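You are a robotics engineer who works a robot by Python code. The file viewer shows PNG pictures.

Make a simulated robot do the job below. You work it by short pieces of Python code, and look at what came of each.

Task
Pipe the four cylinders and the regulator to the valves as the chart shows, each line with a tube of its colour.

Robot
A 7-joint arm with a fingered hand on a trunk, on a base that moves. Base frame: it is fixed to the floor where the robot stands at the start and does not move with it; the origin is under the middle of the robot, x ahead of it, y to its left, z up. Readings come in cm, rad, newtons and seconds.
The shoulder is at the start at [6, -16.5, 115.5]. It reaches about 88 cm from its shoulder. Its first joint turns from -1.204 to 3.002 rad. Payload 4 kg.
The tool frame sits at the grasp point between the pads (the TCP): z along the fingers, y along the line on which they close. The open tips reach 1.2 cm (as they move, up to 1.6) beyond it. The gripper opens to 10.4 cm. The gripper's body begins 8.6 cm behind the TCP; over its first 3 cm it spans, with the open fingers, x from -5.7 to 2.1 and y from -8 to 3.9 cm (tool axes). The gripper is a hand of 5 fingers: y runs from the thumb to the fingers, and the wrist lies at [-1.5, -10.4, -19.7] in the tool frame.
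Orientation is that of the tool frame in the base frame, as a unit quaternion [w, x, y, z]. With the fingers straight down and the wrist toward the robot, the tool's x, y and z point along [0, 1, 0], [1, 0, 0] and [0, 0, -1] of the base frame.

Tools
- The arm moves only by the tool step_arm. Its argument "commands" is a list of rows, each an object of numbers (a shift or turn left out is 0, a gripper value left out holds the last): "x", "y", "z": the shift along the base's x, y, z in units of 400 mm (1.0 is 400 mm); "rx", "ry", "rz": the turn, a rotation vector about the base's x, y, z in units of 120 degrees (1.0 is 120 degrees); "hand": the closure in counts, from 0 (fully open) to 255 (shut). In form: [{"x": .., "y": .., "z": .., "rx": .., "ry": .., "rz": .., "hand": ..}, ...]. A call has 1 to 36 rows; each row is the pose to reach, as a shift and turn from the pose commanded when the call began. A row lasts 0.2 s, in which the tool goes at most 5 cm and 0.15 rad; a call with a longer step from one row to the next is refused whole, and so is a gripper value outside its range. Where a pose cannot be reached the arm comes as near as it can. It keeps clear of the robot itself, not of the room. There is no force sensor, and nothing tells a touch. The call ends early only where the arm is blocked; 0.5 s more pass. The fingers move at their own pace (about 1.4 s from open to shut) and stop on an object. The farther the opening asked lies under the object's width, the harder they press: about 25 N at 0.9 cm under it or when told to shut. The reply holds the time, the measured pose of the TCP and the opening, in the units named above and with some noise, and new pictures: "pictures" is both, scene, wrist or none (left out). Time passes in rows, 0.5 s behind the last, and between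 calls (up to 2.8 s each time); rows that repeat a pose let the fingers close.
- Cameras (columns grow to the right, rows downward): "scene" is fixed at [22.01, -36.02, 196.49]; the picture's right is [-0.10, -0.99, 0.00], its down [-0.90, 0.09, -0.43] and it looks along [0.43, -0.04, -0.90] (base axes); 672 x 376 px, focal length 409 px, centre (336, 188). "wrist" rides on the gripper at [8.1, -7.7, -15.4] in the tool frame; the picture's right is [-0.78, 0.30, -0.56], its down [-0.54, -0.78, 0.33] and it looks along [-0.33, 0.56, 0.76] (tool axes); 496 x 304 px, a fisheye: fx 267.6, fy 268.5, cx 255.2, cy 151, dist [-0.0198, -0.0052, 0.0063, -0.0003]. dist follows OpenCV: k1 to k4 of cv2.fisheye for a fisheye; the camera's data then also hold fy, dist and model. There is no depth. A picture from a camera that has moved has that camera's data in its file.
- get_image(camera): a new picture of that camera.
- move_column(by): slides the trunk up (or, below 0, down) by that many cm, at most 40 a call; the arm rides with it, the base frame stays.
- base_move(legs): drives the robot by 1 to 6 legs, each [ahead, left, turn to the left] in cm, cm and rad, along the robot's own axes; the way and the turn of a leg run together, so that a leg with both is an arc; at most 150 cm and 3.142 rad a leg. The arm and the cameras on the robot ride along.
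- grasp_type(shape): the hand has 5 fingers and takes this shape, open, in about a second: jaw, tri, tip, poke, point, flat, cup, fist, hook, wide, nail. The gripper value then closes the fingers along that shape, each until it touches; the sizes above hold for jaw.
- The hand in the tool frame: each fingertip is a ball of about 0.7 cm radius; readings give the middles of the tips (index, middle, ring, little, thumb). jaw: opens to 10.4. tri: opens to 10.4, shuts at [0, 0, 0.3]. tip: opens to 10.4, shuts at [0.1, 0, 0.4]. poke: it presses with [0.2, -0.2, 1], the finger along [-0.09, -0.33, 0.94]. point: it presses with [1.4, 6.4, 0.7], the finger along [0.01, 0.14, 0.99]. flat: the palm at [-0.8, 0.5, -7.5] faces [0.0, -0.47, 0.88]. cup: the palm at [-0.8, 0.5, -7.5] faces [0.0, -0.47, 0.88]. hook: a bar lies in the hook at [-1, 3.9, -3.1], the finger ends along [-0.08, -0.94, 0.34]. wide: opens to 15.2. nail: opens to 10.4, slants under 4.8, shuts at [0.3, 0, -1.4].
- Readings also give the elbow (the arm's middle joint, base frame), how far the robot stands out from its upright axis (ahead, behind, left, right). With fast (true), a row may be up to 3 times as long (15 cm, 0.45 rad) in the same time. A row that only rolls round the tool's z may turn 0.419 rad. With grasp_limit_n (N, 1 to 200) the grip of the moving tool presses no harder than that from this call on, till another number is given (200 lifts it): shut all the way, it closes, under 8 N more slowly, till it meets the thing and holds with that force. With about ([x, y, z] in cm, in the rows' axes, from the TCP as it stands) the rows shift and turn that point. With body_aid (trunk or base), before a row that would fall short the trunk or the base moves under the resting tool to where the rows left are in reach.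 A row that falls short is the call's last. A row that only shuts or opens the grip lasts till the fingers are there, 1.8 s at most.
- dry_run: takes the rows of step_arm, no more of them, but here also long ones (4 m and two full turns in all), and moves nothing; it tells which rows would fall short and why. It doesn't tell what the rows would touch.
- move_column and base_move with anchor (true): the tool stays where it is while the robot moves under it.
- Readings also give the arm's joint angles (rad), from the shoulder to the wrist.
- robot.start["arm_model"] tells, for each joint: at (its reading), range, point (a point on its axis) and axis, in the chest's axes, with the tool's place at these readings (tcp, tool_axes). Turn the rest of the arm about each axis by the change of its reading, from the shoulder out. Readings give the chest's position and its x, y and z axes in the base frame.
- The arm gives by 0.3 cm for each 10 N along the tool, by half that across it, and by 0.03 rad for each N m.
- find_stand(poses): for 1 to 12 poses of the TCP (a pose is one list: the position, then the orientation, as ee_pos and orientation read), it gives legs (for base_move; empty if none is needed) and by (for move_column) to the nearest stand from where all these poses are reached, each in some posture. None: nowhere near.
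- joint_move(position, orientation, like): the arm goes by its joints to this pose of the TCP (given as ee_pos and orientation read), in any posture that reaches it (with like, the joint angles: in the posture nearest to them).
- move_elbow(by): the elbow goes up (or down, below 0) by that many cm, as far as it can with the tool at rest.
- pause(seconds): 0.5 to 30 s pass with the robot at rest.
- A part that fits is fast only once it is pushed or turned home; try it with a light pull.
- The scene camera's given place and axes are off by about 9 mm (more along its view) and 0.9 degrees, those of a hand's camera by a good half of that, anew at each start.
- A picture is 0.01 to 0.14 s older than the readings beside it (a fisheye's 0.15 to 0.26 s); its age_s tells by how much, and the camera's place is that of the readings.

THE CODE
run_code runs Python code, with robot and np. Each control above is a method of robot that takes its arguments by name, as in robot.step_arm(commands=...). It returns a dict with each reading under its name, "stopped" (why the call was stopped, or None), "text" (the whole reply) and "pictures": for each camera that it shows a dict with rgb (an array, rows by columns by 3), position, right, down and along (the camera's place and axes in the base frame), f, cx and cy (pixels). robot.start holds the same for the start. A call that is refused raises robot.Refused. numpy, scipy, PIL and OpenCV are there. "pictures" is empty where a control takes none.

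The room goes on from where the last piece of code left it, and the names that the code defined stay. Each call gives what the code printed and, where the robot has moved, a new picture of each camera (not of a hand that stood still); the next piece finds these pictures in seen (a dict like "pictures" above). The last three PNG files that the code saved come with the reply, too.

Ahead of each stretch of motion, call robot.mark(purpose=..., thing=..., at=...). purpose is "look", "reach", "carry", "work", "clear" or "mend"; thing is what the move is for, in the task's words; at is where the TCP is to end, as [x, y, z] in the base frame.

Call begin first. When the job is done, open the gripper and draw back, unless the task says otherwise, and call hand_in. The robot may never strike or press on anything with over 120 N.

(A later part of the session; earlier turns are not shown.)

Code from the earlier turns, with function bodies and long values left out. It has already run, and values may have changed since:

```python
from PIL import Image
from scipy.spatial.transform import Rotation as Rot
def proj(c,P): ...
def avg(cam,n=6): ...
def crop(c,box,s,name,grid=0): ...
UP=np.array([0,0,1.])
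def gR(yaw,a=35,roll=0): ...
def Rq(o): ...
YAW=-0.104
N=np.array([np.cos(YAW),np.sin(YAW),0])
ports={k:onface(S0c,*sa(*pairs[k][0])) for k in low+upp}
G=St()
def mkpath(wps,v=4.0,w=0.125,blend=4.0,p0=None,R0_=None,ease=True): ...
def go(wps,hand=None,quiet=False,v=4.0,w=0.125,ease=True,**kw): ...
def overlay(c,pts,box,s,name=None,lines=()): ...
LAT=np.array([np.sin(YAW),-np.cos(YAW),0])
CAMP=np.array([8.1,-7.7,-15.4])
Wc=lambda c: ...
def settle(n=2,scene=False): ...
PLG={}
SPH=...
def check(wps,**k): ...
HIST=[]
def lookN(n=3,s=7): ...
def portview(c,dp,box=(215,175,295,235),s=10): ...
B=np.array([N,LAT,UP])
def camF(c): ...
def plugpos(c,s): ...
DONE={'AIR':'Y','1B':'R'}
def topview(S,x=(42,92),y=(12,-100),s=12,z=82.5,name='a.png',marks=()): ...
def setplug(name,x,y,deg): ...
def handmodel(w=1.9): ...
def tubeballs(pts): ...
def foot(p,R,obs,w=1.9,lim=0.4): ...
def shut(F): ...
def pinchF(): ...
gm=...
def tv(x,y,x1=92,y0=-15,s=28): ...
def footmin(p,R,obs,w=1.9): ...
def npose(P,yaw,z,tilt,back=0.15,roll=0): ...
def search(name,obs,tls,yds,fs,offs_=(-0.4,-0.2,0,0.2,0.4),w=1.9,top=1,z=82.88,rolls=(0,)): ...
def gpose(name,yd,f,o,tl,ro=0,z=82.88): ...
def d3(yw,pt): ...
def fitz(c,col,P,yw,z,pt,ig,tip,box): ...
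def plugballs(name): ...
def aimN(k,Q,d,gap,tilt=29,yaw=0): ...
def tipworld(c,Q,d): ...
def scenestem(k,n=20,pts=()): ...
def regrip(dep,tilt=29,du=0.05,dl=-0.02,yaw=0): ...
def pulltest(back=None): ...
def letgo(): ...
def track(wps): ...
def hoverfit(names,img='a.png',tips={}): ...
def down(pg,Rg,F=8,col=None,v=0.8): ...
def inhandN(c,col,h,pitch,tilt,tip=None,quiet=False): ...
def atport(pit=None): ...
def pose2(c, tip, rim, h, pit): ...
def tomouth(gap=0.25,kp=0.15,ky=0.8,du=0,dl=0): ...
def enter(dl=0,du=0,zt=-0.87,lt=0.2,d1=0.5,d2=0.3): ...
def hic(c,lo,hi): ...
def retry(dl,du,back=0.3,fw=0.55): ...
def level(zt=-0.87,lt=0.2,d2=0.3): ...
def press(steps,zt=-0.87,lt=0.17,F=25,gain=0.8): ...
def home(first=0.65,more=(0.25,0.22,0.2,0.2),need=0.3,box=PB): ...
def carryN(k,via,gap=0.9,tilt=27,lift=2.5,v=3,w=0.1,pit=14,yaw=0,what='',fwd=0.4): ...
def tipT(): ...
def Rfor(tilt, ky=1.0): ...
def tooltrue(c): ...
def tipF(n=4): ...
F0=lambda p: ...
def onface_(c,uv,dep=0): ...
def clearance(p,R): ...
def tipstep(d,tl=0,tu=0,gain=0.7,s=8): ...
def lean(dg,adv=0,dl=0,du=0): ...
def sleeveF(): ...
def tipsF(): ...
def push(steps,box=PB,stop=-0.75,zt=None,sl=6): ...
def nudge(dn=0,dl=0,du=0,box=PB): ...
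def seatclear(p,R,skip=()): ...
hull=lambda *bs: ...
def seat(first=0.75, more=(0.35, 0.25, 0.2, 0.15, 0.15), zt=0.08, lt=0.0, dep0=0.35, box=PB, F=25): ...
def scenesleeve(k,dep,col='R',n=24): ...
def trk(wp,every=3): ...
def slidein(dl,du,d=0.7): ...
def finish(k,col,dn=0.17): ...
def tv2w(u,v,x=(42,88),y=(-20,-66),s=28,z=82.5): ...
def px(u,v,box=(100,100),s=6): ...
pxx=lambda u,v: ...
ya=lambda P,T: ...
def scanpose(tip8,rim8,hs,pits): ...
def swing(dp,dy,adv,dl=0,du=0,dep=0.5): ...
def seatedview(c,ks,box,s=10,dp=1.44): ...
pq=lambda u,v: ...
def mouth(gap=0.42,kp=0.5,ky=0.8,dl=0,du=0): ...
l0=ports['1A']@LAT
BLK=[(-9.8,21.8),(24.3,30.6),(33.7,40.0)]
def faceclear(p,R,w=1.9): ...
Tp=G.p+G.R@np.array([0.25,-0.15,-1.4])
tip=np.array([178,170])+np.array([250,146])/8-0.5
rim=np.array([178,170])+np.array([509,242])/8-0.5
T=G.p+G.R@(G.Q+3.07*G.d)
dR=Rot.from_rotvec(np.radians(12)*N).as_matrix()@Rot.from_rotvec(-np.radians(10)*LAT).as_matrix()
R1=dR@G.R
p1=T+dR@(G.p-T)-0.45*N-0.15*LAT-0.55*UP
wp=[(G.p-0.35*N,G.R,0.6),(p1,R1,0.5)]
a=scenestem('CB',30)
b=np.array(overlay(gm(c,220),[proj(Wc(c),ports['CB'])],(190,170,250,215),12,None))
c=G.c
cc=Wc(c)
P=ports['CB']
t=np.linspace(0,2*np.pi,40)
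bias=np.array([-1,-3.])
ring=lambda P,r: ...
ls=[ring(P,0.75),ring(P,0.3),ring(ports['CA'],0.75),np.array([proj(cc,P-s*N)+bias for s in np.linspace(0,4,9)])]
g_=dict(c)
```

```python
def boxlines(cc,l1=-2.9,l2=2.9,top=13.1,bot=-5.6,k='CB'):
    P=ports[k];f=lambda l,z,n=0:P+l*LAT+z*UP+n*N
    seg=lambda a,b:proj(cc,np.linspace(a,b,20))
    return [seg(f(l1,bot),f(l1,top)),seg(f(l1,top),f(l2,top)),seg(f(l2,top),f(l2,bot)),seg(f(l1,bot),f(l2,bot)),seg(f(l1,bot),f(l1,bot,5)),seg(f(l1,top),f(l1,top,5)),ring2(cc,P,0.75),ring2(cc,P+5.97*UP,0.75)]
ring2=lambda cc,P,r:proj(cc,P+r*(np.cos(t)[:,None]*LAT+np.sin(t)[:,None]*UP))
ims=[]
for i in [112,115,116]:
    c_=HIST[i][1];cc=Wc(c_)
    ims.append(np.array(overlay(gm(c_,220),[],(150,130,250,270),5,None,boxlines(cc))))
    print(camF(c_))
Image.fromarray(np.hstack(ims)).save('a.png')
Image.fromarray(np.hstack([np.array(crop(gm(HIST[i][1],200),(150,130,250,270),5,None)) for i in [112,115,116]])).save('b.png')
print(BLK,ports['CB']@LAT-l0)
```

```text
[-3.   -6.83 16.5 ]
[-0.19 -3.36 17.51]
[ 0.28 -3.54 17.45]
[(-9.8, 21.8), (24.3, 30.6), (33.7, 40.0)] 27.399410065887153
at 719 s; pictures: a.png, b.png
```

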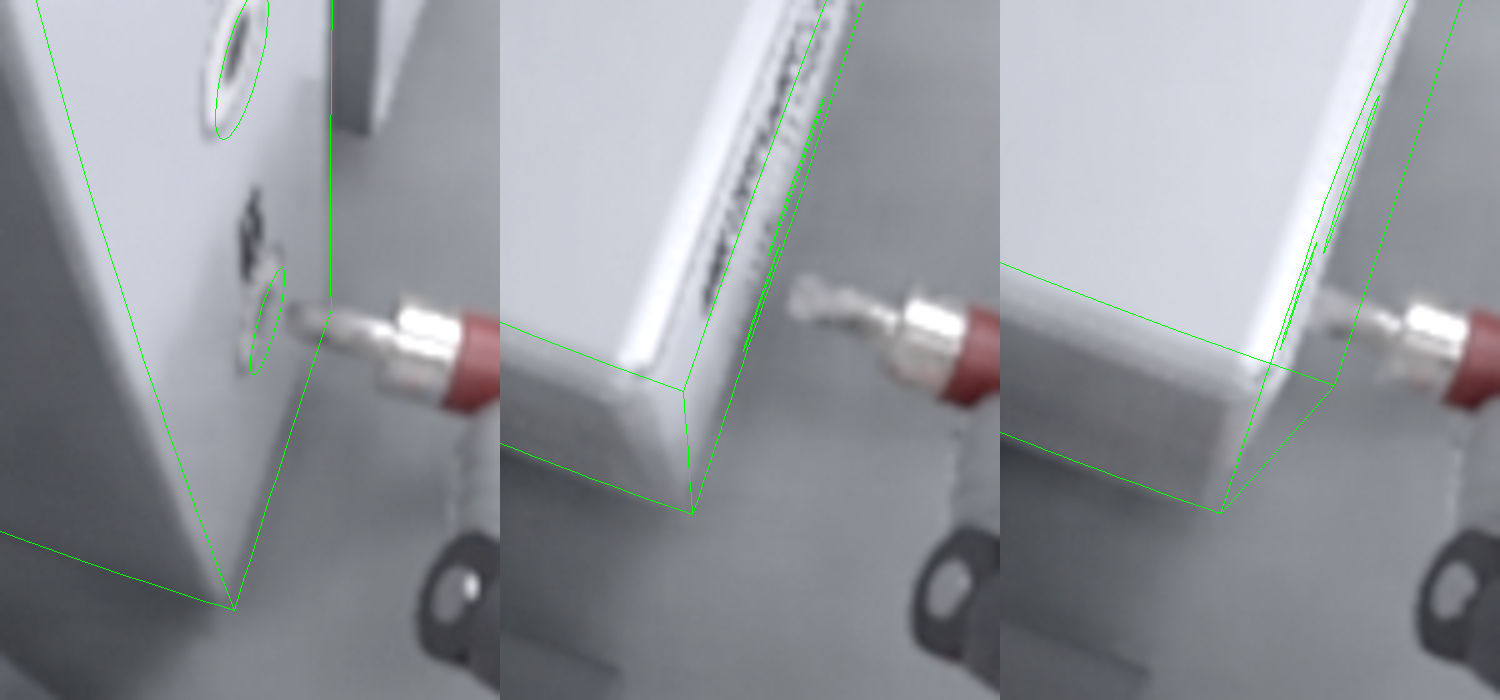

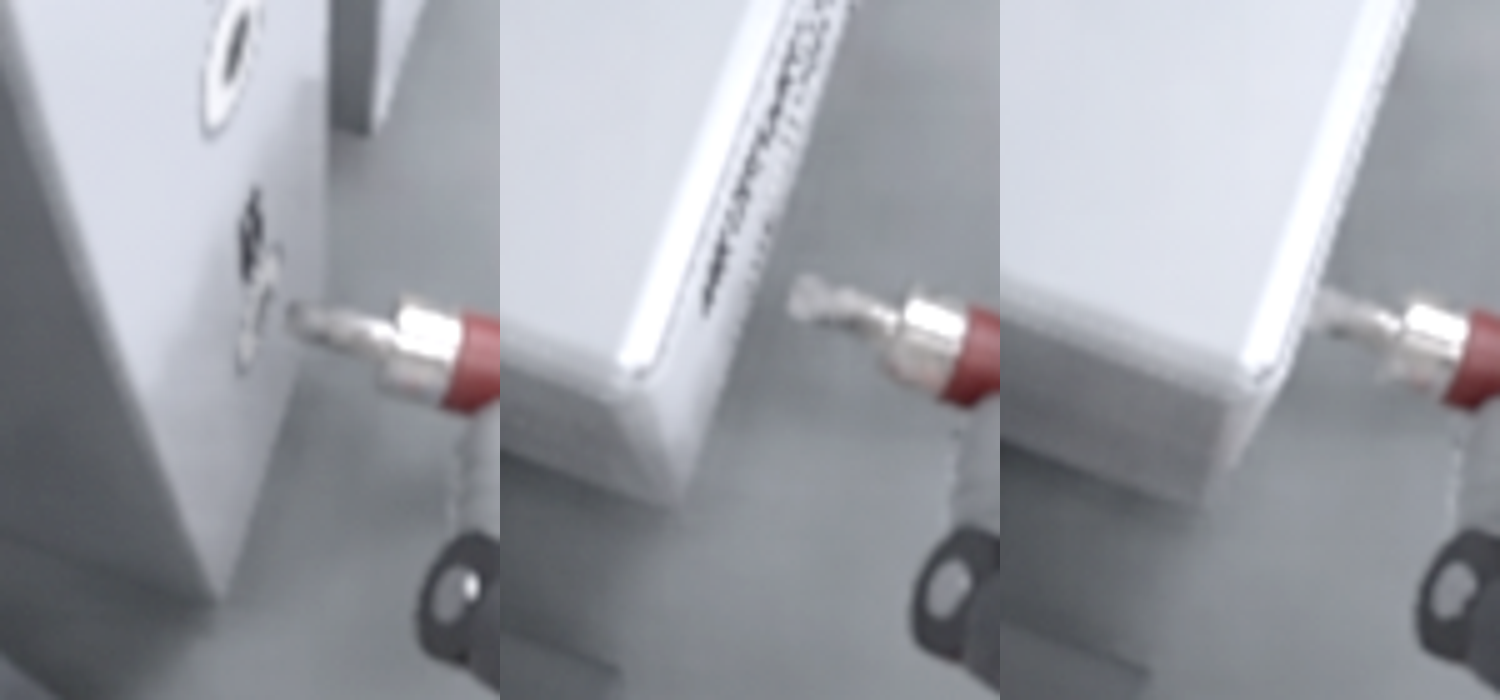

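```python
slidein(0.1,-0.2,0.75)
Image.fromarray(np.hstack([np.array(crop(gm(HIST[i][1],200),(200,170,280,230),9,None)) for i in [-2,-1]])).save('b.png')
```

```text
gap 0.76 err [-0.15  0.11 -0.01] shift [4.52 0.5  5.  ] tcpF [-2.57 -0.07 -1.38] depth 0.19
tips [-3.5  -0.09  0.29] -> [-2.75  0.03  0.03] advance 0.36
at 722 s; pictures: scene, wrist, a.png, b.png
```

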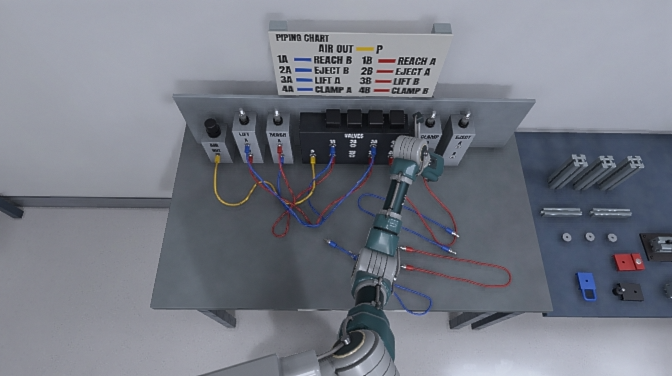

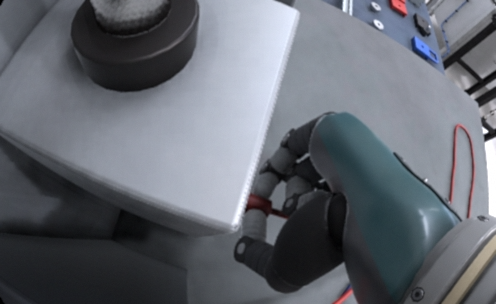

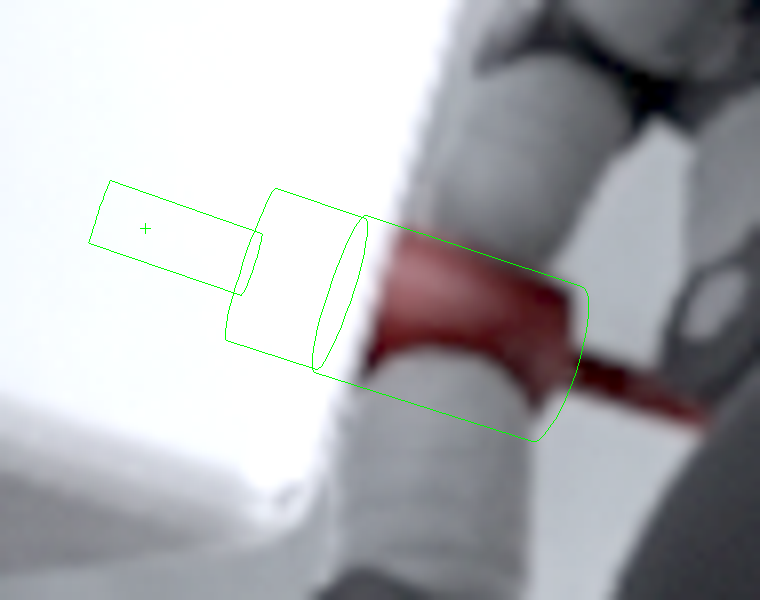

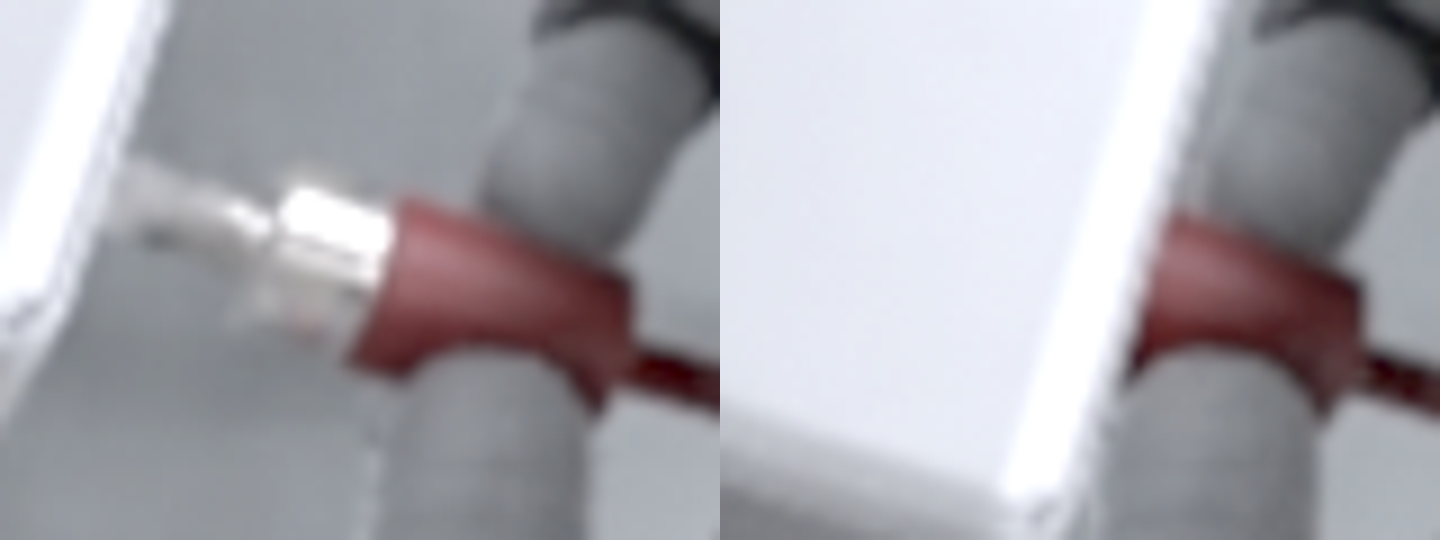

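```python
for i in range(105,112):
    r=HIST[i][2];print(i,B@(np.array(r['ee_pos'])+Rq(r['orientation'])@np.array([0.25,-0.15,-1.4])-ports['4B']))
robot.mark(purpose='work',thing='press red tube plug home in port CLAMP B',at=(G.p+1.3*N).tolist())
shut(25)
def blind(st,zt=0.2,lt=0.03,v=0.35):
    t=tipsF();go([(G.p+st*N+0.6*((zt-t[2])*UP+(lt-t[1])*LAT),G.R)],v=v,quiet=True,ease=False)
    G.c=settle(2);HIST.append((G.r['t'],G.c,G.r));G.e=B@(np.array(G.r['ee_pos'])-G.p);print('err',G.e,'tips',tipsF(),'gap',G.r['finger_gap'],G.r['fingertips'][0],G.r['fingertips'][4])
for st in (0.8,0.4,0.25,0.15):
    blind(st)
    if G.e[0]<-0.6 or tipsF()[0]>-1.5:break
```

```text
105 [-3.72  0.13  0.37]
106 [-3.01  0.22 -0.01]
107 [-2.33  0.25 -0.  ]
108 [-2.26  0.22  0.24]
109 [-1.82  0.15  0.21]
110 [-1.8   0.15  0.18]
111 [-2.02 -0.03  0.04]
err [-0.35  0.17 -0.01] tips [-2.15  0.1   0.16] gap 0.73 [0.46, 1.02, -1.35] [0.28, -1.23, -1.53]
err [-0.43  0.2  -0.11] tips [-1.83  0.09  0.08] gap 0.73 [0.46, 1.02, -1.35] [0.28, -1.23, -1.53]
err [-0.49  0.29 -0.12] tips [-1.64  0.14  0.15] gap 0.73 [0.46, 1.02, -1.35] [0.28, -1.23, -1.53]
err [-0.6   0.38 -0.17] tips [-1.6   0.16  0.13] gap 0.73 [0.34, 1.01, -1.29] [0.28, -1.23, -1.53]
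at 730 s; pictures: scene, wrist
```

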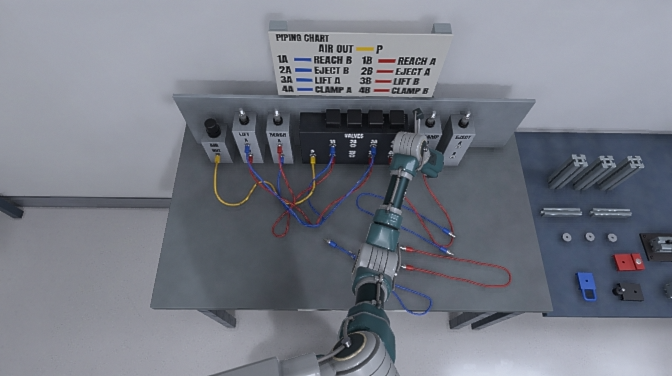

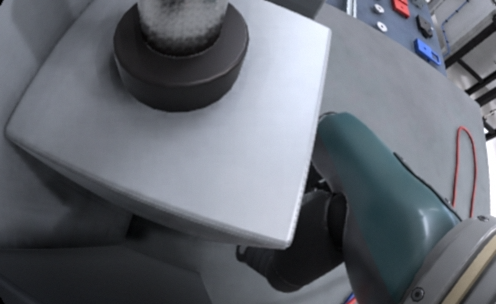

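```python
piv=G.p+G.R@(G.Q-0.35*G.d)
ax=G.R@np.array([0,1.,0])
dR=Rot.from_rotvec(np.radians(11)*ax).as_matrix()
R1=dR@G.R;p1=piv+dR@(G.p-piv)-0.45*N+0.2*LAT-0.08*UP
print(np.degrees(np.arcsin((R1@np.array([0,0,1.]))@N)),clearance(p1,R1),B@(p1+R1@CAMP-ports['CB']))
robot.mark(purpose='work',thing='light pull on red tube plug in port CLAMP B',at=(p1-0.6*N).tolist())
go([(p1,R1,0.6)],w=0.05,quiet=True);lookN(6);print(tipsF())
c=G.c
a=portview(c,1.44,(200,165,295,240),8)
Image.fromarray(np.hstack(a)).save('a.png')
```

```text
28.908301371336535 0.47324312141508074 [-0.8  -4.33 17.43]
gap 0.61 err [-0.04 -0.02 -0.16] shift [ 1.39  0.32 -3.02] tcpF [-1.11 -0.11 -1.28] depth 1.67
[-1.54 -0.03  0.08]
at 734 s; pictures: scene, wrist, a.png
```

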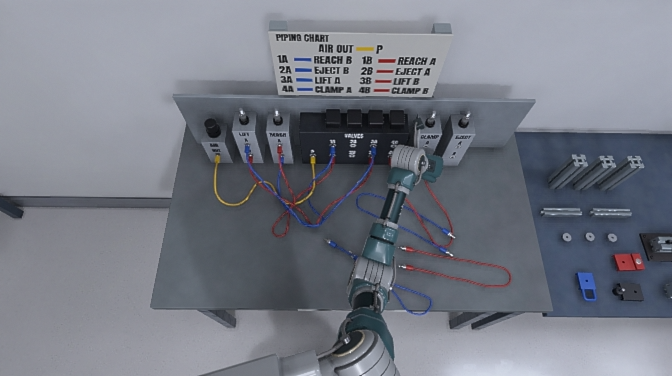

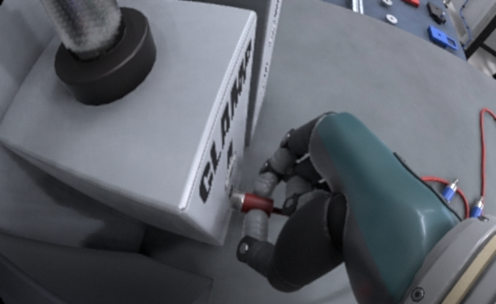

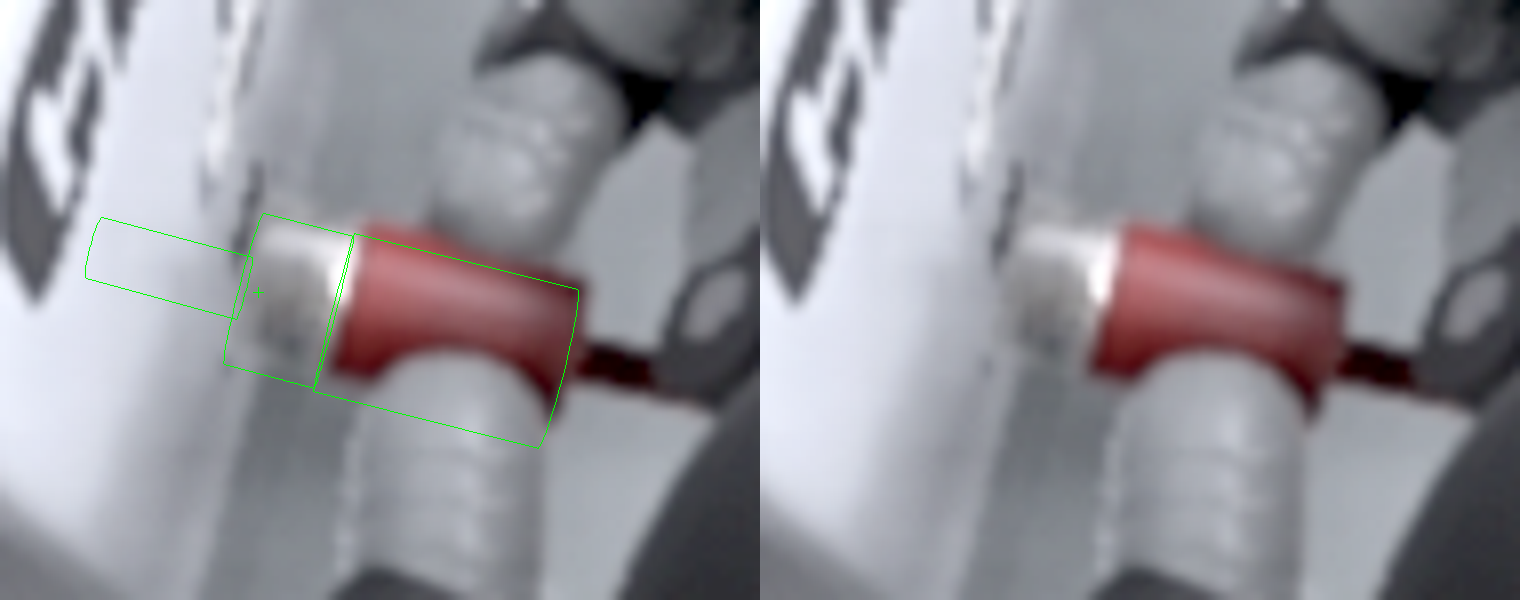

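```python
G.c0=G.c;G.s=np.zeros(3)
im,mv=pulltest(0.55);print(tipsF())
Image.fromarray(np.hstack([im,portview(G.c,1.44,(200,165,295,240),8)[1]])).save('a.png')
```

```text
gap 0.6 err [ 0.13  0.02 -0.11] shift [-2.05 -0.9   1.51] tcpF [-1.49 -0.07 -1.23] depth 1.53
plug moved under the pull -0.11
[-1.92  0.01  0.13]
at 736 s; pictures: scene, wrist, a.png
```

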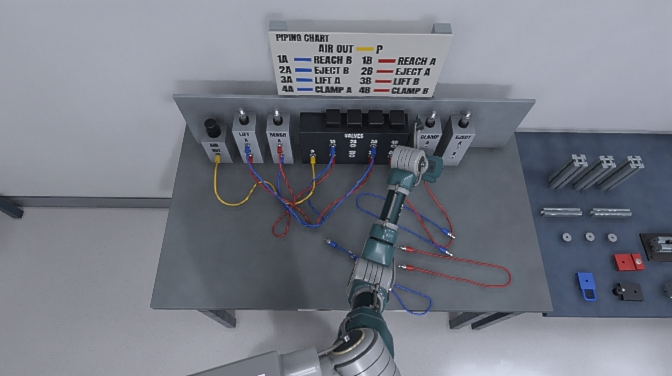

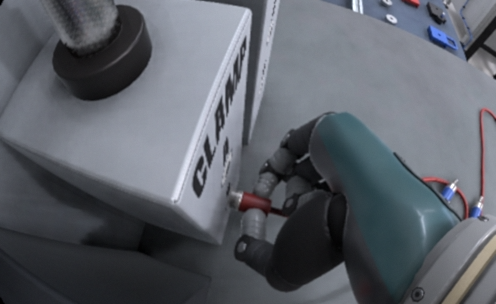

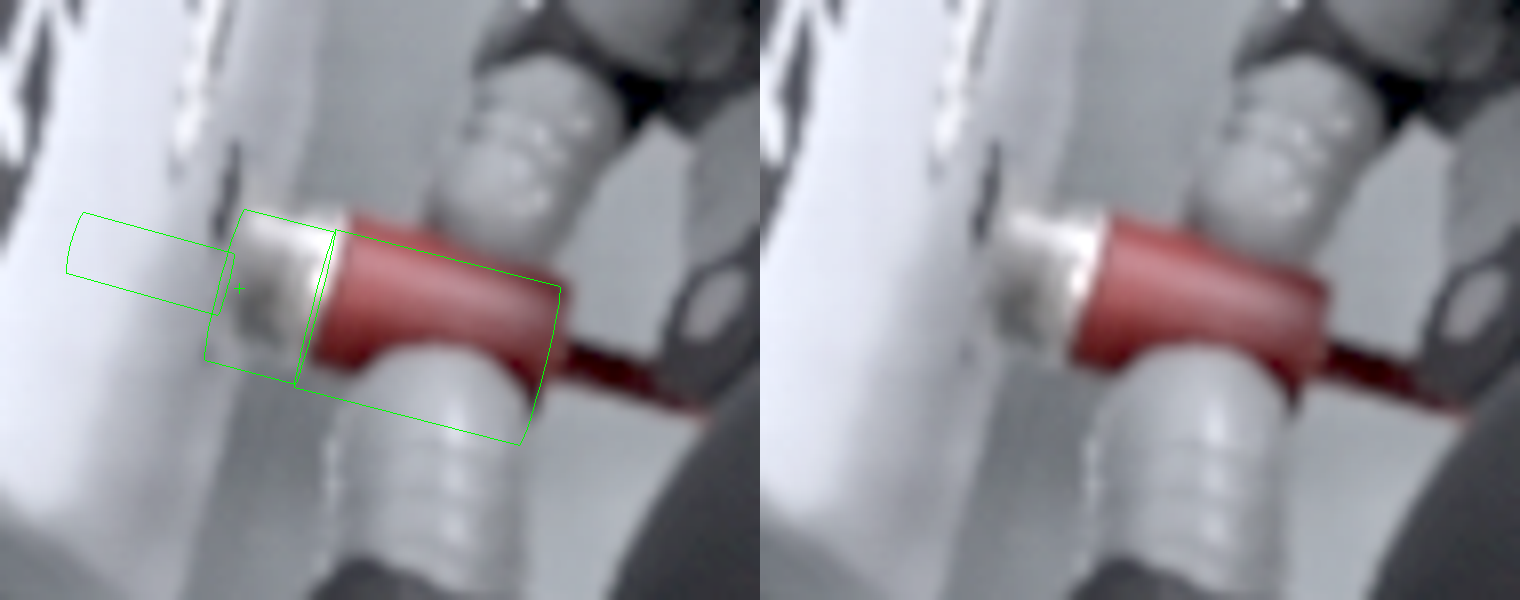

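```python
def nearest(r):
    p=np.array(r['ee_pos'])+Rq(r['orientation'])@np.array([0.25,-0.15,-1.4]);k=min(ports,key=lambda k:np.linalg.norm(ports[k]-2*N-p));return k,B@(p-ports[k])
for i in range(76,86):print(i,HIST[i][0],nearest(HIST[i][2]))
ims=[]
for i in [80,81,82,110]:
    G.k=nearest(HIST[i][2])[0];ims.append(portview(HIST[i][1],1.44,(200,165,295,240),7)[0])
G.k='CB'
Image.fromarray(np.vstack([np.hstack(ims[:2]),np.hstack(ims[2:])])).save('a.png')
```

```text
76 511.8 ('3B', array([-1.72,  0.15,  0.23]))
77 513.3 ('3B', array([-1.62,  0.15,  0.18]))
78 514.5 ('3B', array([-1.91,  0.04,  0.32]))
79 533.1 ('LB', array([-3.67, -0.05,  0.01]))
80 534.8 ('LB', array([-2.98,  0.12, -0.04]))
81 537.0 ('LB', array([-2.44,  0.11,  0.03]))
82 538.3 ('LB', array([-2.11,  0.07,  0.12]))
83 539.2 ('LB', array([-1.87, -0.04,  0.18]))
84 540.4 ('LB', array([-1.71, -0.09,  0.22]))
85 541.4 ('LB', array([-1.53,  0.04,  0.31]))
at 736 s; pictures: a.png
```

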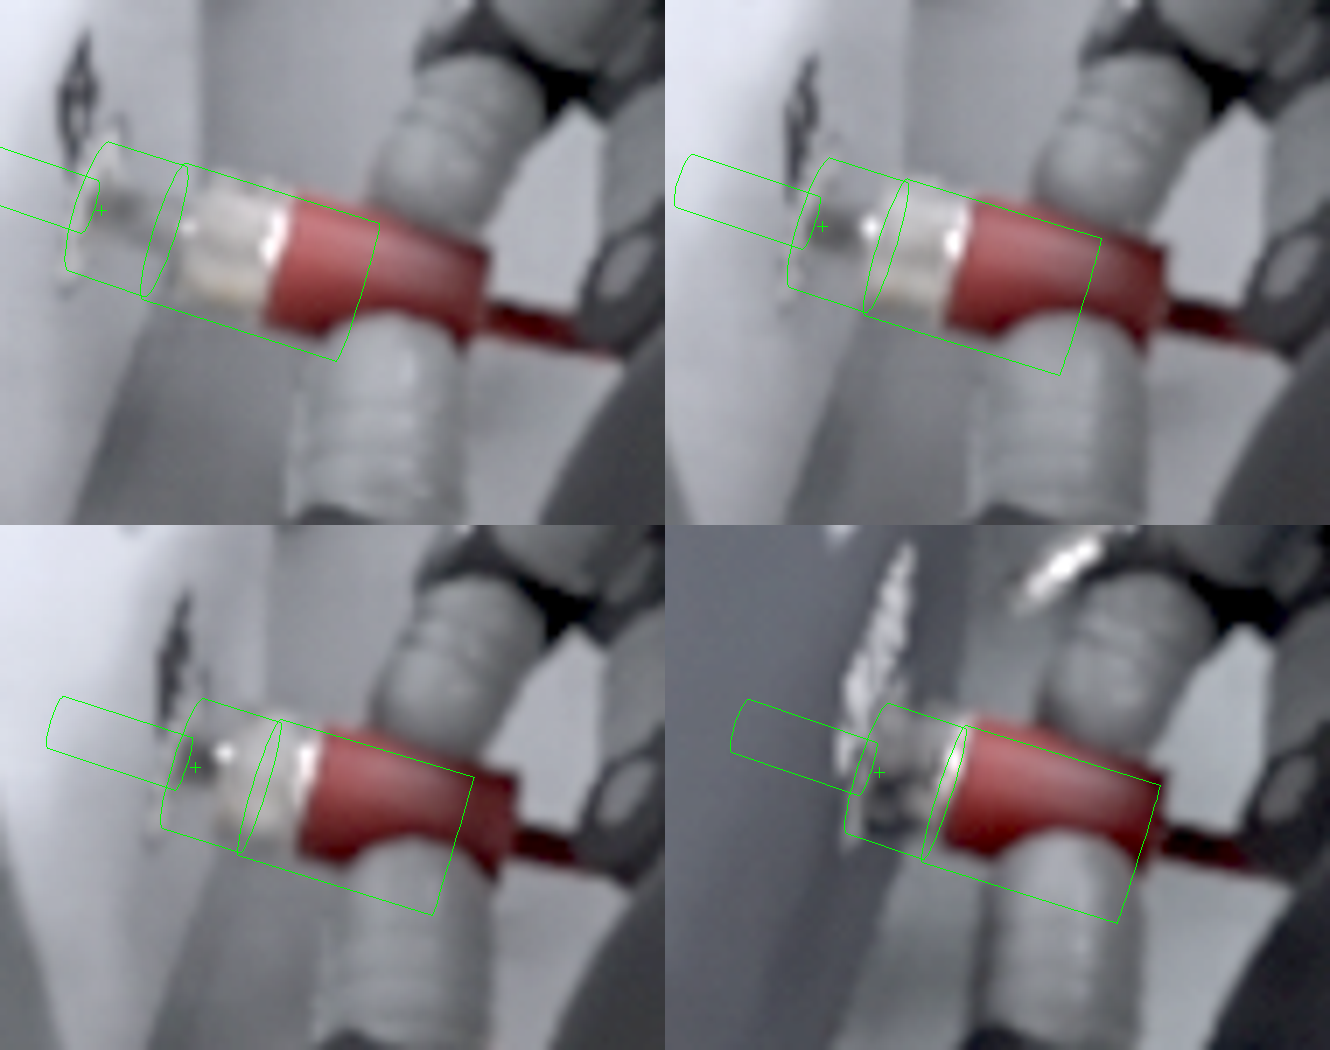

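```python
im,mv=pulltest(0.27);print(tipsF())
if mv>-0.22 and G.e[0]>0.2:DONE['CB']='R'
print(DONE)
Image.fromarray(im).save('b.png')
S=avg('scene',30);r=topview(S,x=(36,88),y=(-30,-100))
```

```text
gap 0.49 err [ 0.37  0.03 -0.01] shift [-3.69 -1.11  0.63] tcpF [-1.52 -0.06 -1.13] depth 1.62
plug moved under the pull -0.06
[-1.95  0.02  0.23]
{'AIR': 'Y', '1B': 'R', 'P': 'Y', 'RB': 'B', '1A': 'B', 'RA': 'R', '3B': 'R', 'LB': 'R', 'LA': 'B', '3A': 'B', '4B': 'R', 'CB': 'R'}
at 739 s; pictures: scene, wrist, b.png, a.png
```

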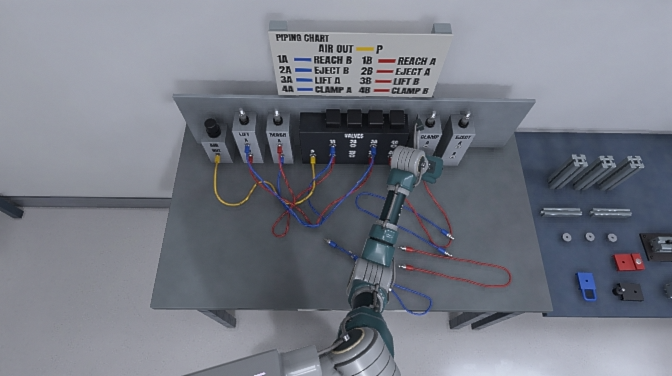

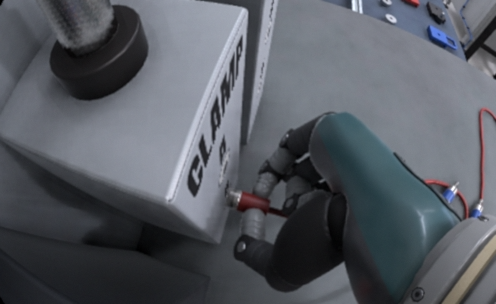

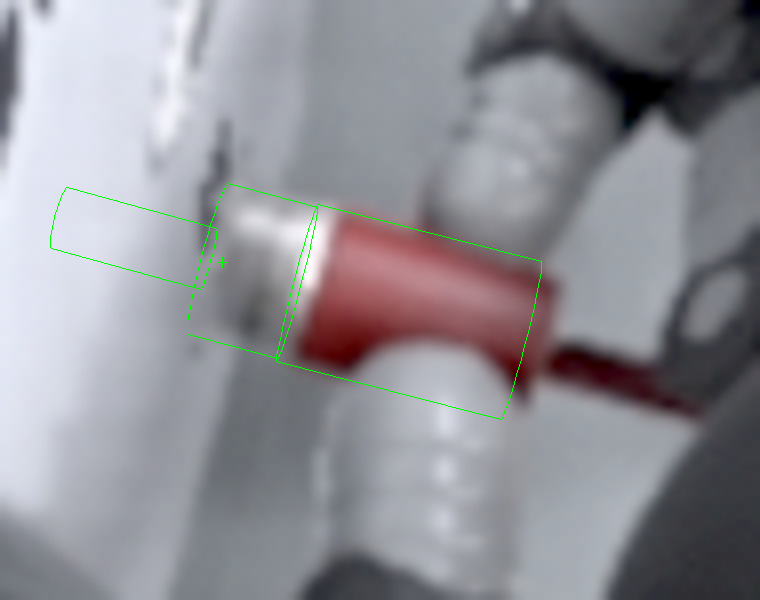

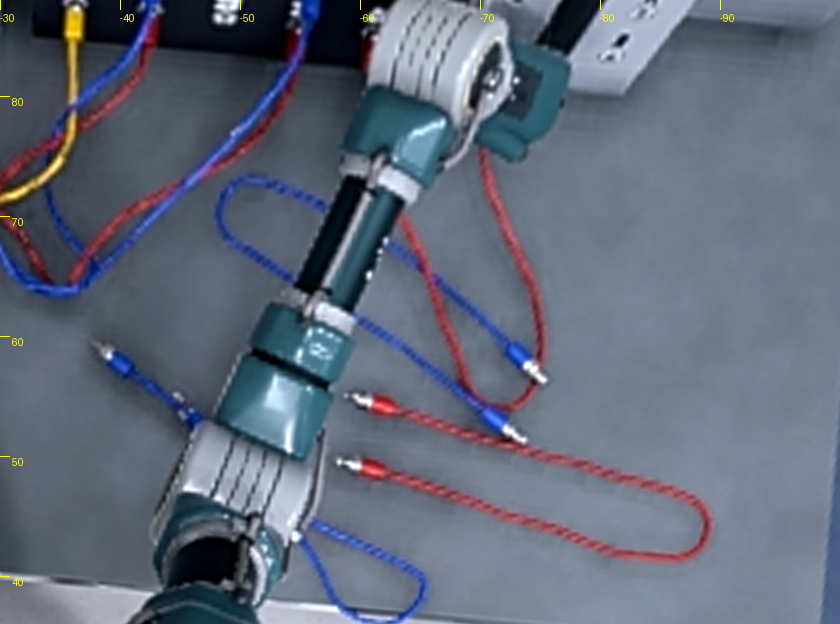

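```python
im=topview(S,x=(46,72),y=(-58,-84),s=36)
print({k:(np.round(v[0],1),round(np.degrees(v[1]))) for k,v in PLG.items()})
```

```text
{'Y1': (array([ 71.8, -38.8,  83.7]), -60), 'R2a': (array([ 69.2, -43.6,  82.7]), -97), 'R2b': (array([ 79.1, -41.8,  83. ]), -38), 'B1a': (array([ 77. , -26.7,  82.7]), 15), 'B1b': (array([ 81.5, -29. ,  82.7]), 37), 'B2a': (array([ 72.5, -47.9,  82.7]), -44), 'B2b': (array([ 66.7, -49.2,  82.7]), -43), 'R1a': (array([58.8, -6.4, 82.7]), 164), 'R1b': (array([ 50.4, -12. ,  82.7]), 116), 'R4a': (array([ 69.3, -70.7,  82.7]), 82), 'R4b': (array([ 79.9, -67.3,  82.7]), 49), 'B4a': (array([ 60.3, -78.8,  82.7]), -110), 'B4b': (array([ 55.5, -76.8,  82.7]), -110), 'R3a': (array([ 54.3, -61.8,  82.7]), 73), 'R3b': (array([ 49.3, -60.2,  82.7]), 73), 'B3a': (array([ 57.5, -38. ,  82.7]), 47), 'B3b': (array([ 52. , -45. ,  82.7]), 40)}
at 739 s; pictures: a.png
```

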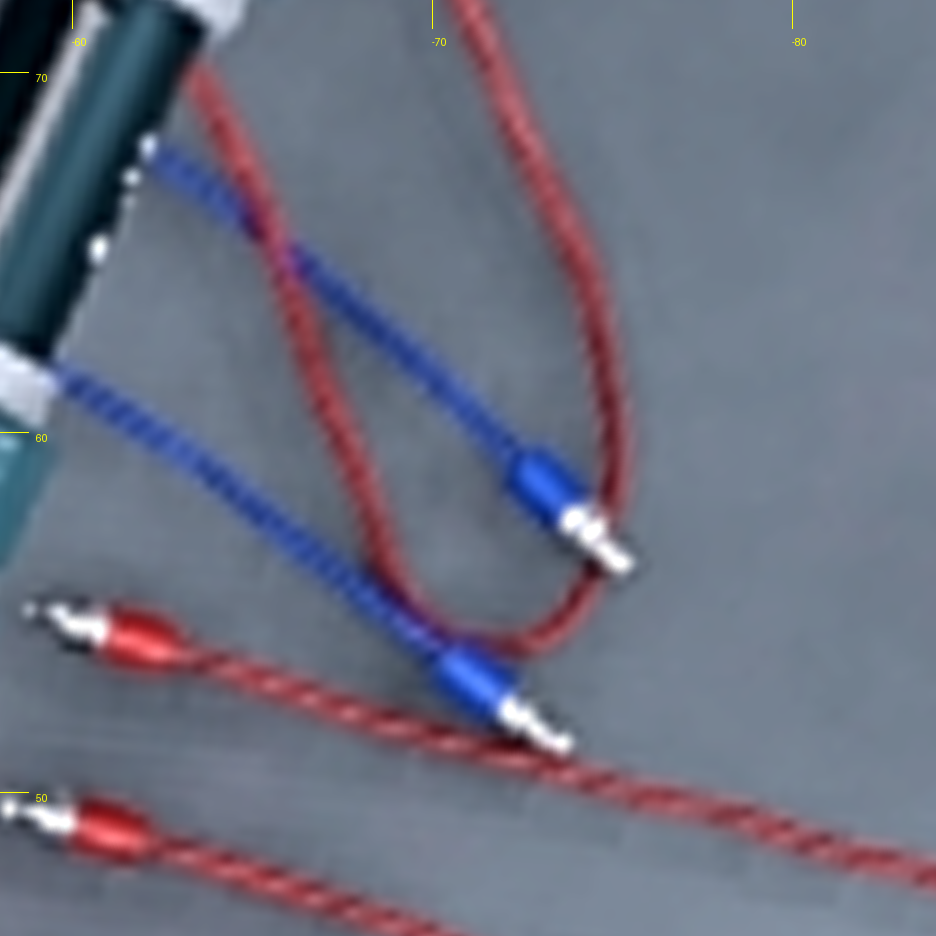

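```python
setplug('B4a',58.6,-73.0,-133.5);setplug('B4b',53.1,-71.1,-125.5);setplug('R3a',54.25,-61.85,74);setplug('R3b',49.0,-61.1,75)
red=[[70,-63.8,83.6],[65,-65.8,82.7],[60.9,-67.2,82.25],[56.4,-68.7,82.2],[54.4,-70.2,82.2],[53.9,-72.4,82.2],[55.05,-74.1,82.2],[57.6,-75.1,82.2],[60.05,-75.25,82.2],[63.7,-74.7,82.3],[68,-73,82.8],[73,-70.7,84.5]]
obs={'B4b':plugballs('B4b'),'R4':tubeballs(red)}
search('B4a',obs,[32],[-145,-140,-133,-125,-118,-110],[-0.35],offs_=(-0.2,0,0.2),top=8)
for yd in (-133,-120):
    pg,Rg=gpose('B4a',yd,-0.35,0,32)
    print(yd,foot(pg,Rg,obs),clearance(pg,Rg),seatclear(pg,Rg))
    p0=np.array(G.r['ee_pos'])
    wp=[(p0+[0,0,2.4]-1.4*N,G.R,1.5),(p0+[0,0,5]-8*N,gR(YAW-0.3,30),3),(pg+[0,0,5],Rg,3),(pg+[0,0,1.5],Rg,1.5)]
    print(check(wp+[(pg,Rg)]));trk(wp,3)
    print(min(seatclear(*a) for a in mkpath(wp)[3:]))
```

```text
tilt 32 roll 0 f -0.35 [((0.22, 'little', 'R4'), -110, 0.2, 4.7), ((0.21, 'little', 'R4'), -110, 0, 4.5), ((0.18, 'thumb', 'R4'), -140, 0.2, 2.3), ((0.17, 'little', 'R4'), -110, -0.2, 4.3), ((0.15, 'little', 'R4'), -118, 0.2, 3.7), ((0.13, 'little', 'R4'), -133, 0, 2.3), ((0.12, 'thumb', 'R4'), -145, 0.2, 2.2), ((0.12, 'thumb', 'R4'), -133, -0.2, 2.2)]
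-133 [(0.13, 'little', 'R4'), (0.19, 'thumb', 'R4')] 2.3119938109844185 (5.15, 'CB')
24 rows, clearance 1.5 would fall short: row 20, 21, 22, 23, 24 (row 20: joint 6, 7 at its end (1 is at the shoulder); short by 0.4 cm and 0.052 rad; another posture of the arm reaches the last pose; with body_aid the robot looks for a place from which the rows are in reach)
False
0 [ 0.45  0.4   0.82  1.32 -0.45 -1.38  1.49] [ 42.2 -46.8  96.7] 0.0
3 [ 0.39  0.33  0.79  1.55 -0.6  -1.53  1.55] [ 39.9 -45.3  94.9] 0.0
6 [ 0.41  0.27  0.76  1.57 -0.87 -1.68  1.79] [ 39.8 -43.3  94.6] 0.0
9 [ 0.5   0.28  0.79  1.41 -1.04 -1.83  2.06] [ 42.3 -42.5  96.2] 0.0
12 [ 0.6   0.33  0.87  1.22 -1.14 -1.96  2.34] [ 45.1 -42.9  98.4] 0.0
15 [ 0.76  0.38  1.09  1.01 -1.32 -2.01  2.61] [ 48.5 -43.1 102.1] 0.009
18 [ 0.93  0.49  1.41  0.81 -1.52 -2.01  2.93] [ 51.4 -45.6 106.7] 0.031
21 [ 0.97  0.61  1.62  0.63 -1.57 -2.    3.  ] [ 51.6 -49.3 108.5] 5.539
23 [ 0.95  0.64  1.66  0.55 -1.57 -1.97  3.  ] [ 51.2 -50.2 108.4] 7.205
(3.47, 'CB')
-120 [(0.1, 'little', 'R4'), (0.38, 'ring', 'R4')] 3.270518629373967 (5.31, 'CB')
23 rows, clearance 1.5 every row is in reach
True
0 [ 0.45  0.4   0.82  1.32 -0.45 -1.38  1.49] [ 42.2 -46.8  96.7] 0.0
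3 [ 0.39  0.33  0.79  1.55 -0.61 -1.53  1.56] [ 39.8 -45.3  94.9] 0.0
6 [ 0.4   0.27  0.76  1.57 -0.88 -1.68  1.79] [ 39.6 -43.3  94.5] 0.0
9 [ 0.49  0.28  0.8   1.42 -1.04 -1.83  2.06] [ 41.9 -42.5  95.9] 0.0
12 [ 0.58  0.32  0.89  1.25 -1.14 -1.96  2.33] [ 44.5 -43.   97.9] 0.0
15 [ 0.73  0.37  1.1   1.06 -1.3  -2.01  2.6 ] [ 47.8 -43.2 101.2] 0.006
18 [ 0.86  0.47  1.37  0.88 -1.45 -2.01  2.88] [ 50.3 -45.3 104.8] 0.009
21 [ 0.84  0.5   1.42  0.77 -1.42 -1.96  2.98] [ 49.9 -46.5 104.6] 0.0
(3.54, 'CB')
at 739 s; pictures: scene, wrist
```

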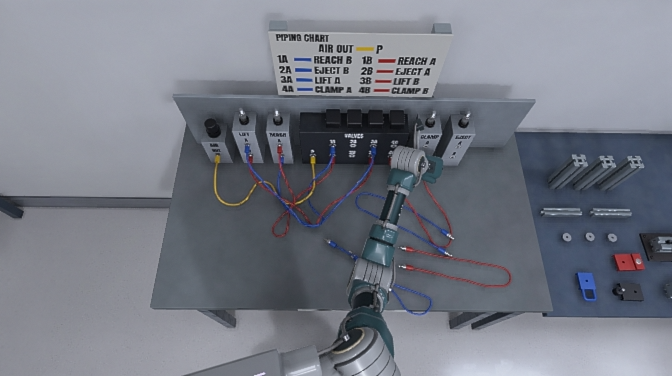

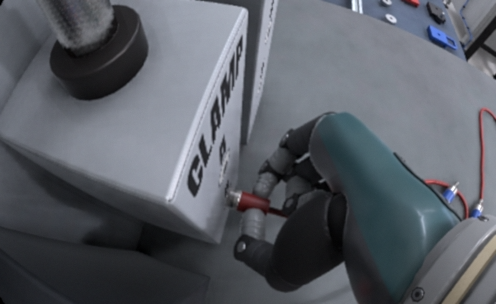

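```python
for yd,tl in ((-113,32),(-115,30)):
    pg,Rg=gpose('B4a',yd,-0.35,0.1,tl)
    print(yd,foot(pg,Rg,obs),clearance(pg,Rg),seatclear(pg,Rg))
    p0=np.array(G.r['ee_pos'])
    wp=[(p0+[0,0,2.4]-1.4*N,G.R,1.5),(p0+[0,0,4]-8*N,gR(YAW-0.35,26),3),(pg+[1.5,0,4.5],gR(np.radians(yd+12),tl-2),3),(pg+[0,0,1.5],Rg,1.5)]
    print(check(wp+[(pg,Rg)]));trk(wp+[(pg,Rg)],3)
    print(min(seatclear(*a) for a in mkpath(wp)[3:]))
```

```text
-113 [(0.18, 'little', 'R4'), (0.36, 'ring', 'R4')] 4.183513280802032 (5.86, 'CB')
20 rows, clearance 1.5 every row is in reach
True
0 [ 0.45  0.4   0.82  1.32 -0.45 -1.38  1.49] [ 42.2 -46.8  96.7] 0.0
3 [ 0.42  0.35  0.79  1.49 -0.6  -1.55  1.55] [ 40.8 -45.5  95.5] 0.0
6 [ 0.42  0.29  0.76  1.51 -0.86 -1.72  1.77] [ 40.4 -43.9  95. ] 0.0
9 [ 0.48  0.3   0.81  1.39 -1.01 -1.84  2.04] [ 42.  -43.2  96. ] 0.0
12 [ 0.55  0.33  0.9   1.25 -1.09 -1.95  2.3 ] [ 43.9 -43.6  97.5] 0.0
15 [ 0.66  0.38  1.08  1.09 -1.21 -2.01  2.56] [ 46.4 -44.2  99.9] 0.006
18 [ 0.71  0.44  1.23  0.87 -1.23 -1.99  2.87] [ 47.6 -45.9 101.5] 0.0
19 [ 0.71  0.45  1.24  0.84 -1.23 -1.98  2.9 ] [ 47.6 -46.2 101.6] 0.0
(2.81, 'CB')
-115 [(0.34, 'little', 'R4')] 4.099140807576333 (6.03, 'CB')
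20 rows, clearance 1.5 every row is in reach
True
0 [ 0.45  0.4   0.82  1.32 -0.45 -1.38  1.49] [ 42.2 -46.8  96.7] 0.0
3 [ 0.42  0.34  0.79  1.5  -0.61 -1.55  1.56] [ 40.8 -45.5  95.5] 0.0
6 [ 0.43  0.29  0.76  1.51 -0.86 -1.72  1.78] [ 40.5 -43.8  95.1] 0.0
9 [ 0.5   0.3   0.82  1.38 -1.   -1.85  2.04] [ 42.3 -43.3  96.3] 0.0
12 [ 0.57  0.34  0.91  1.23 -1.09 -1.97  2.31] [ 44.4 -43.8  97.9] 0.0
15 [ 0.69  0.39  1.12  1.06 -1.23 -2.01  2.56] [ 47.2 -44.2 100.7] 0.006
18 [ 0.74  0.46  1.28  0.85 -1.25 -1.99  2.87] [ 48.2 -46.2 102.3] 0.0
19 [ 0.74  0.47  1.29  0.82 -1.24 -1.98  2.91] [ 48.2 -46.5 102.3] 0.0
(2.92, 'CB')
at 739 s; pictures: scene, wrist
```

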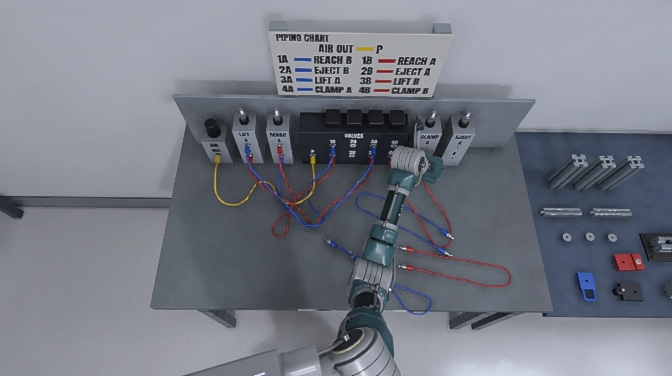

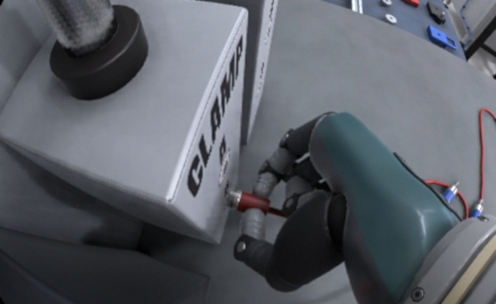

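```python
yd,tl=-114,31
pg,Rg=gpose('B4a',yd,-0.35,0.1,tl)
p0=np.array(G.r['ee_pos'])
wp=[(p0+[0,0,2.4]-1.4*N,G.R,1.5),(p0+[0,0,4]-8*N,gR(YAW-0.35,26),3),(pg+[1.5,0,4.5],gR(np.radians(yd+12),tl-2),3),(pg+[0,0,1.5],Rg,1.5)]
letgo()
robot.mark(purpose='reach',thing='blue tube plug for valve port 4A',at=pg.tolist())
if go(wp):hoverfit(['B4a'])
```

```text
t 745.9 pos [58.39, -73.23, 83.05] gap 2.23 stopped None q [0.867, 0.41, 1.475, 0.913, -1.548, -1.876, 2.81] elbow [50.08, -43.99, 104.23] chestz 123.48
  err [-0.05 -0.02  0.01] 0.006
B4a moved by [-0.38  0.13] -3.4 -> [ 58.22 -72.87] -137
at 746 s; pictures: scene, wrist, a.png
```

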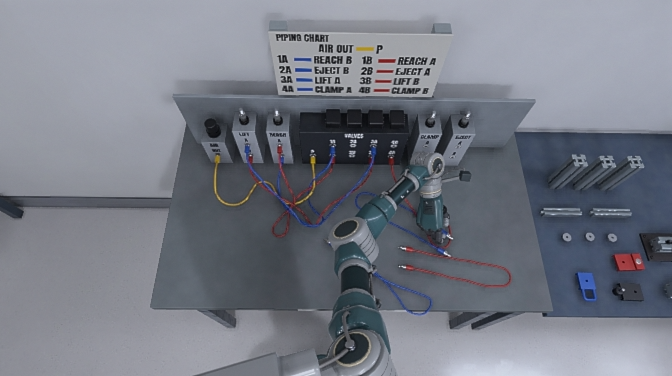

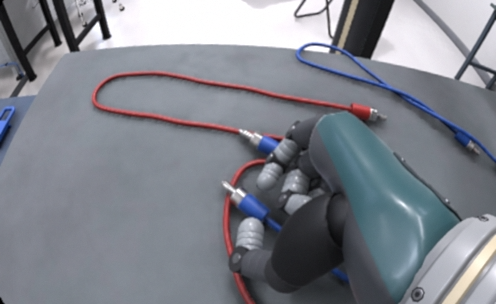

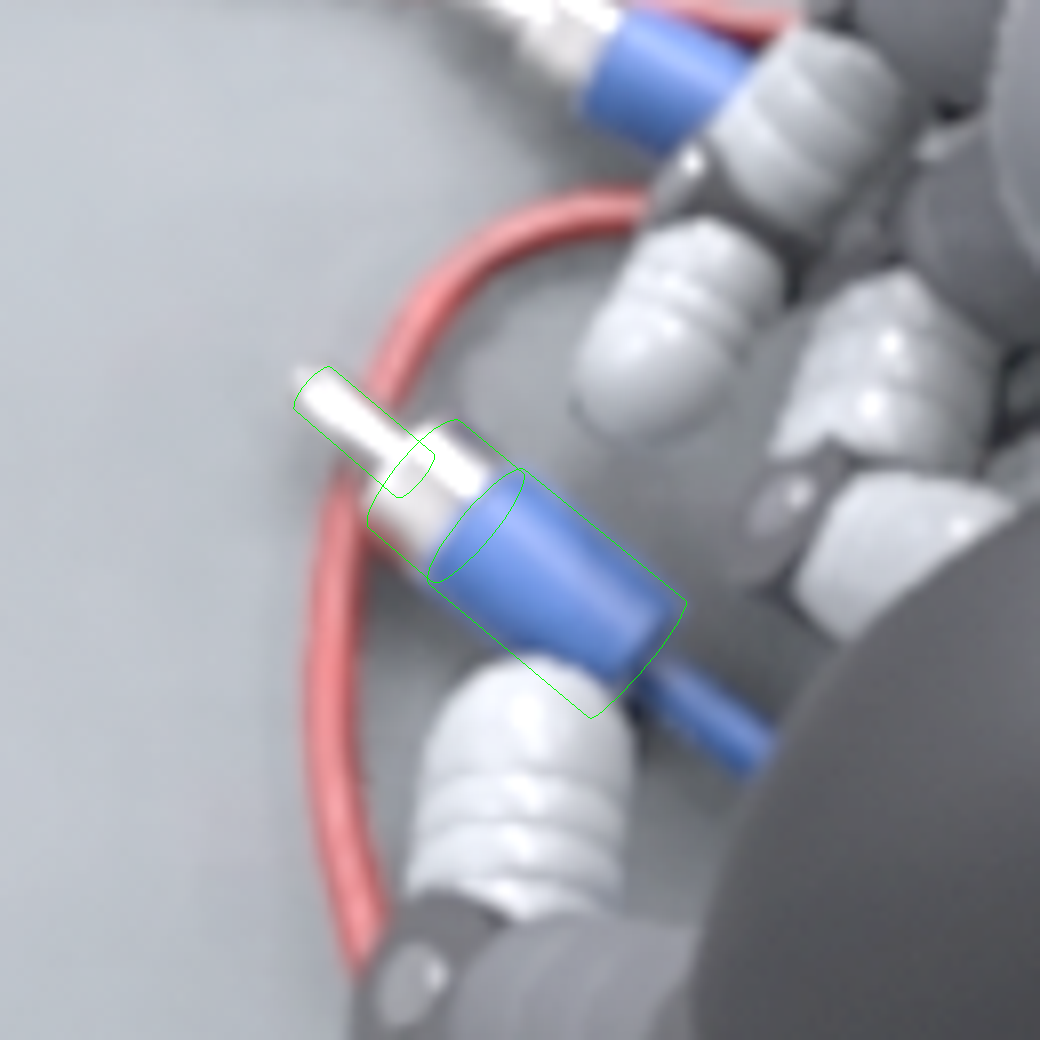

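```python
PLG['B4a']=G.fit['B4a']
pg,Rg=gpose('B4a',-119,-0.35,0,31,z=82.82)
print(foot(pg,Rg,obs))
if check([(pg,Rg,0.8)]):down(pg,Rg,15)
print(G.r['joint angles'])
```

```text
[(0.18, 'little', 'R4'), (0.37, 'ring', 'R4')]
4 rows, clearance 3.9 every row is in reach
down: err [ 0.16 -0.06  0.11] tips [82.83, 83.03] [[0.16, 1.84, -1.33], [-0.89, -0.49, -4.67]]
gap 0.75 [82.91, 83.05] [0.43, 1.05, -1.31] [0.16, -1.3, -1.66]
[0.866, 0.478, 1.522, 0.784, -1.517, -1.899, 2.944]
at 751 s; pictures: scene, wrist, a.png
```

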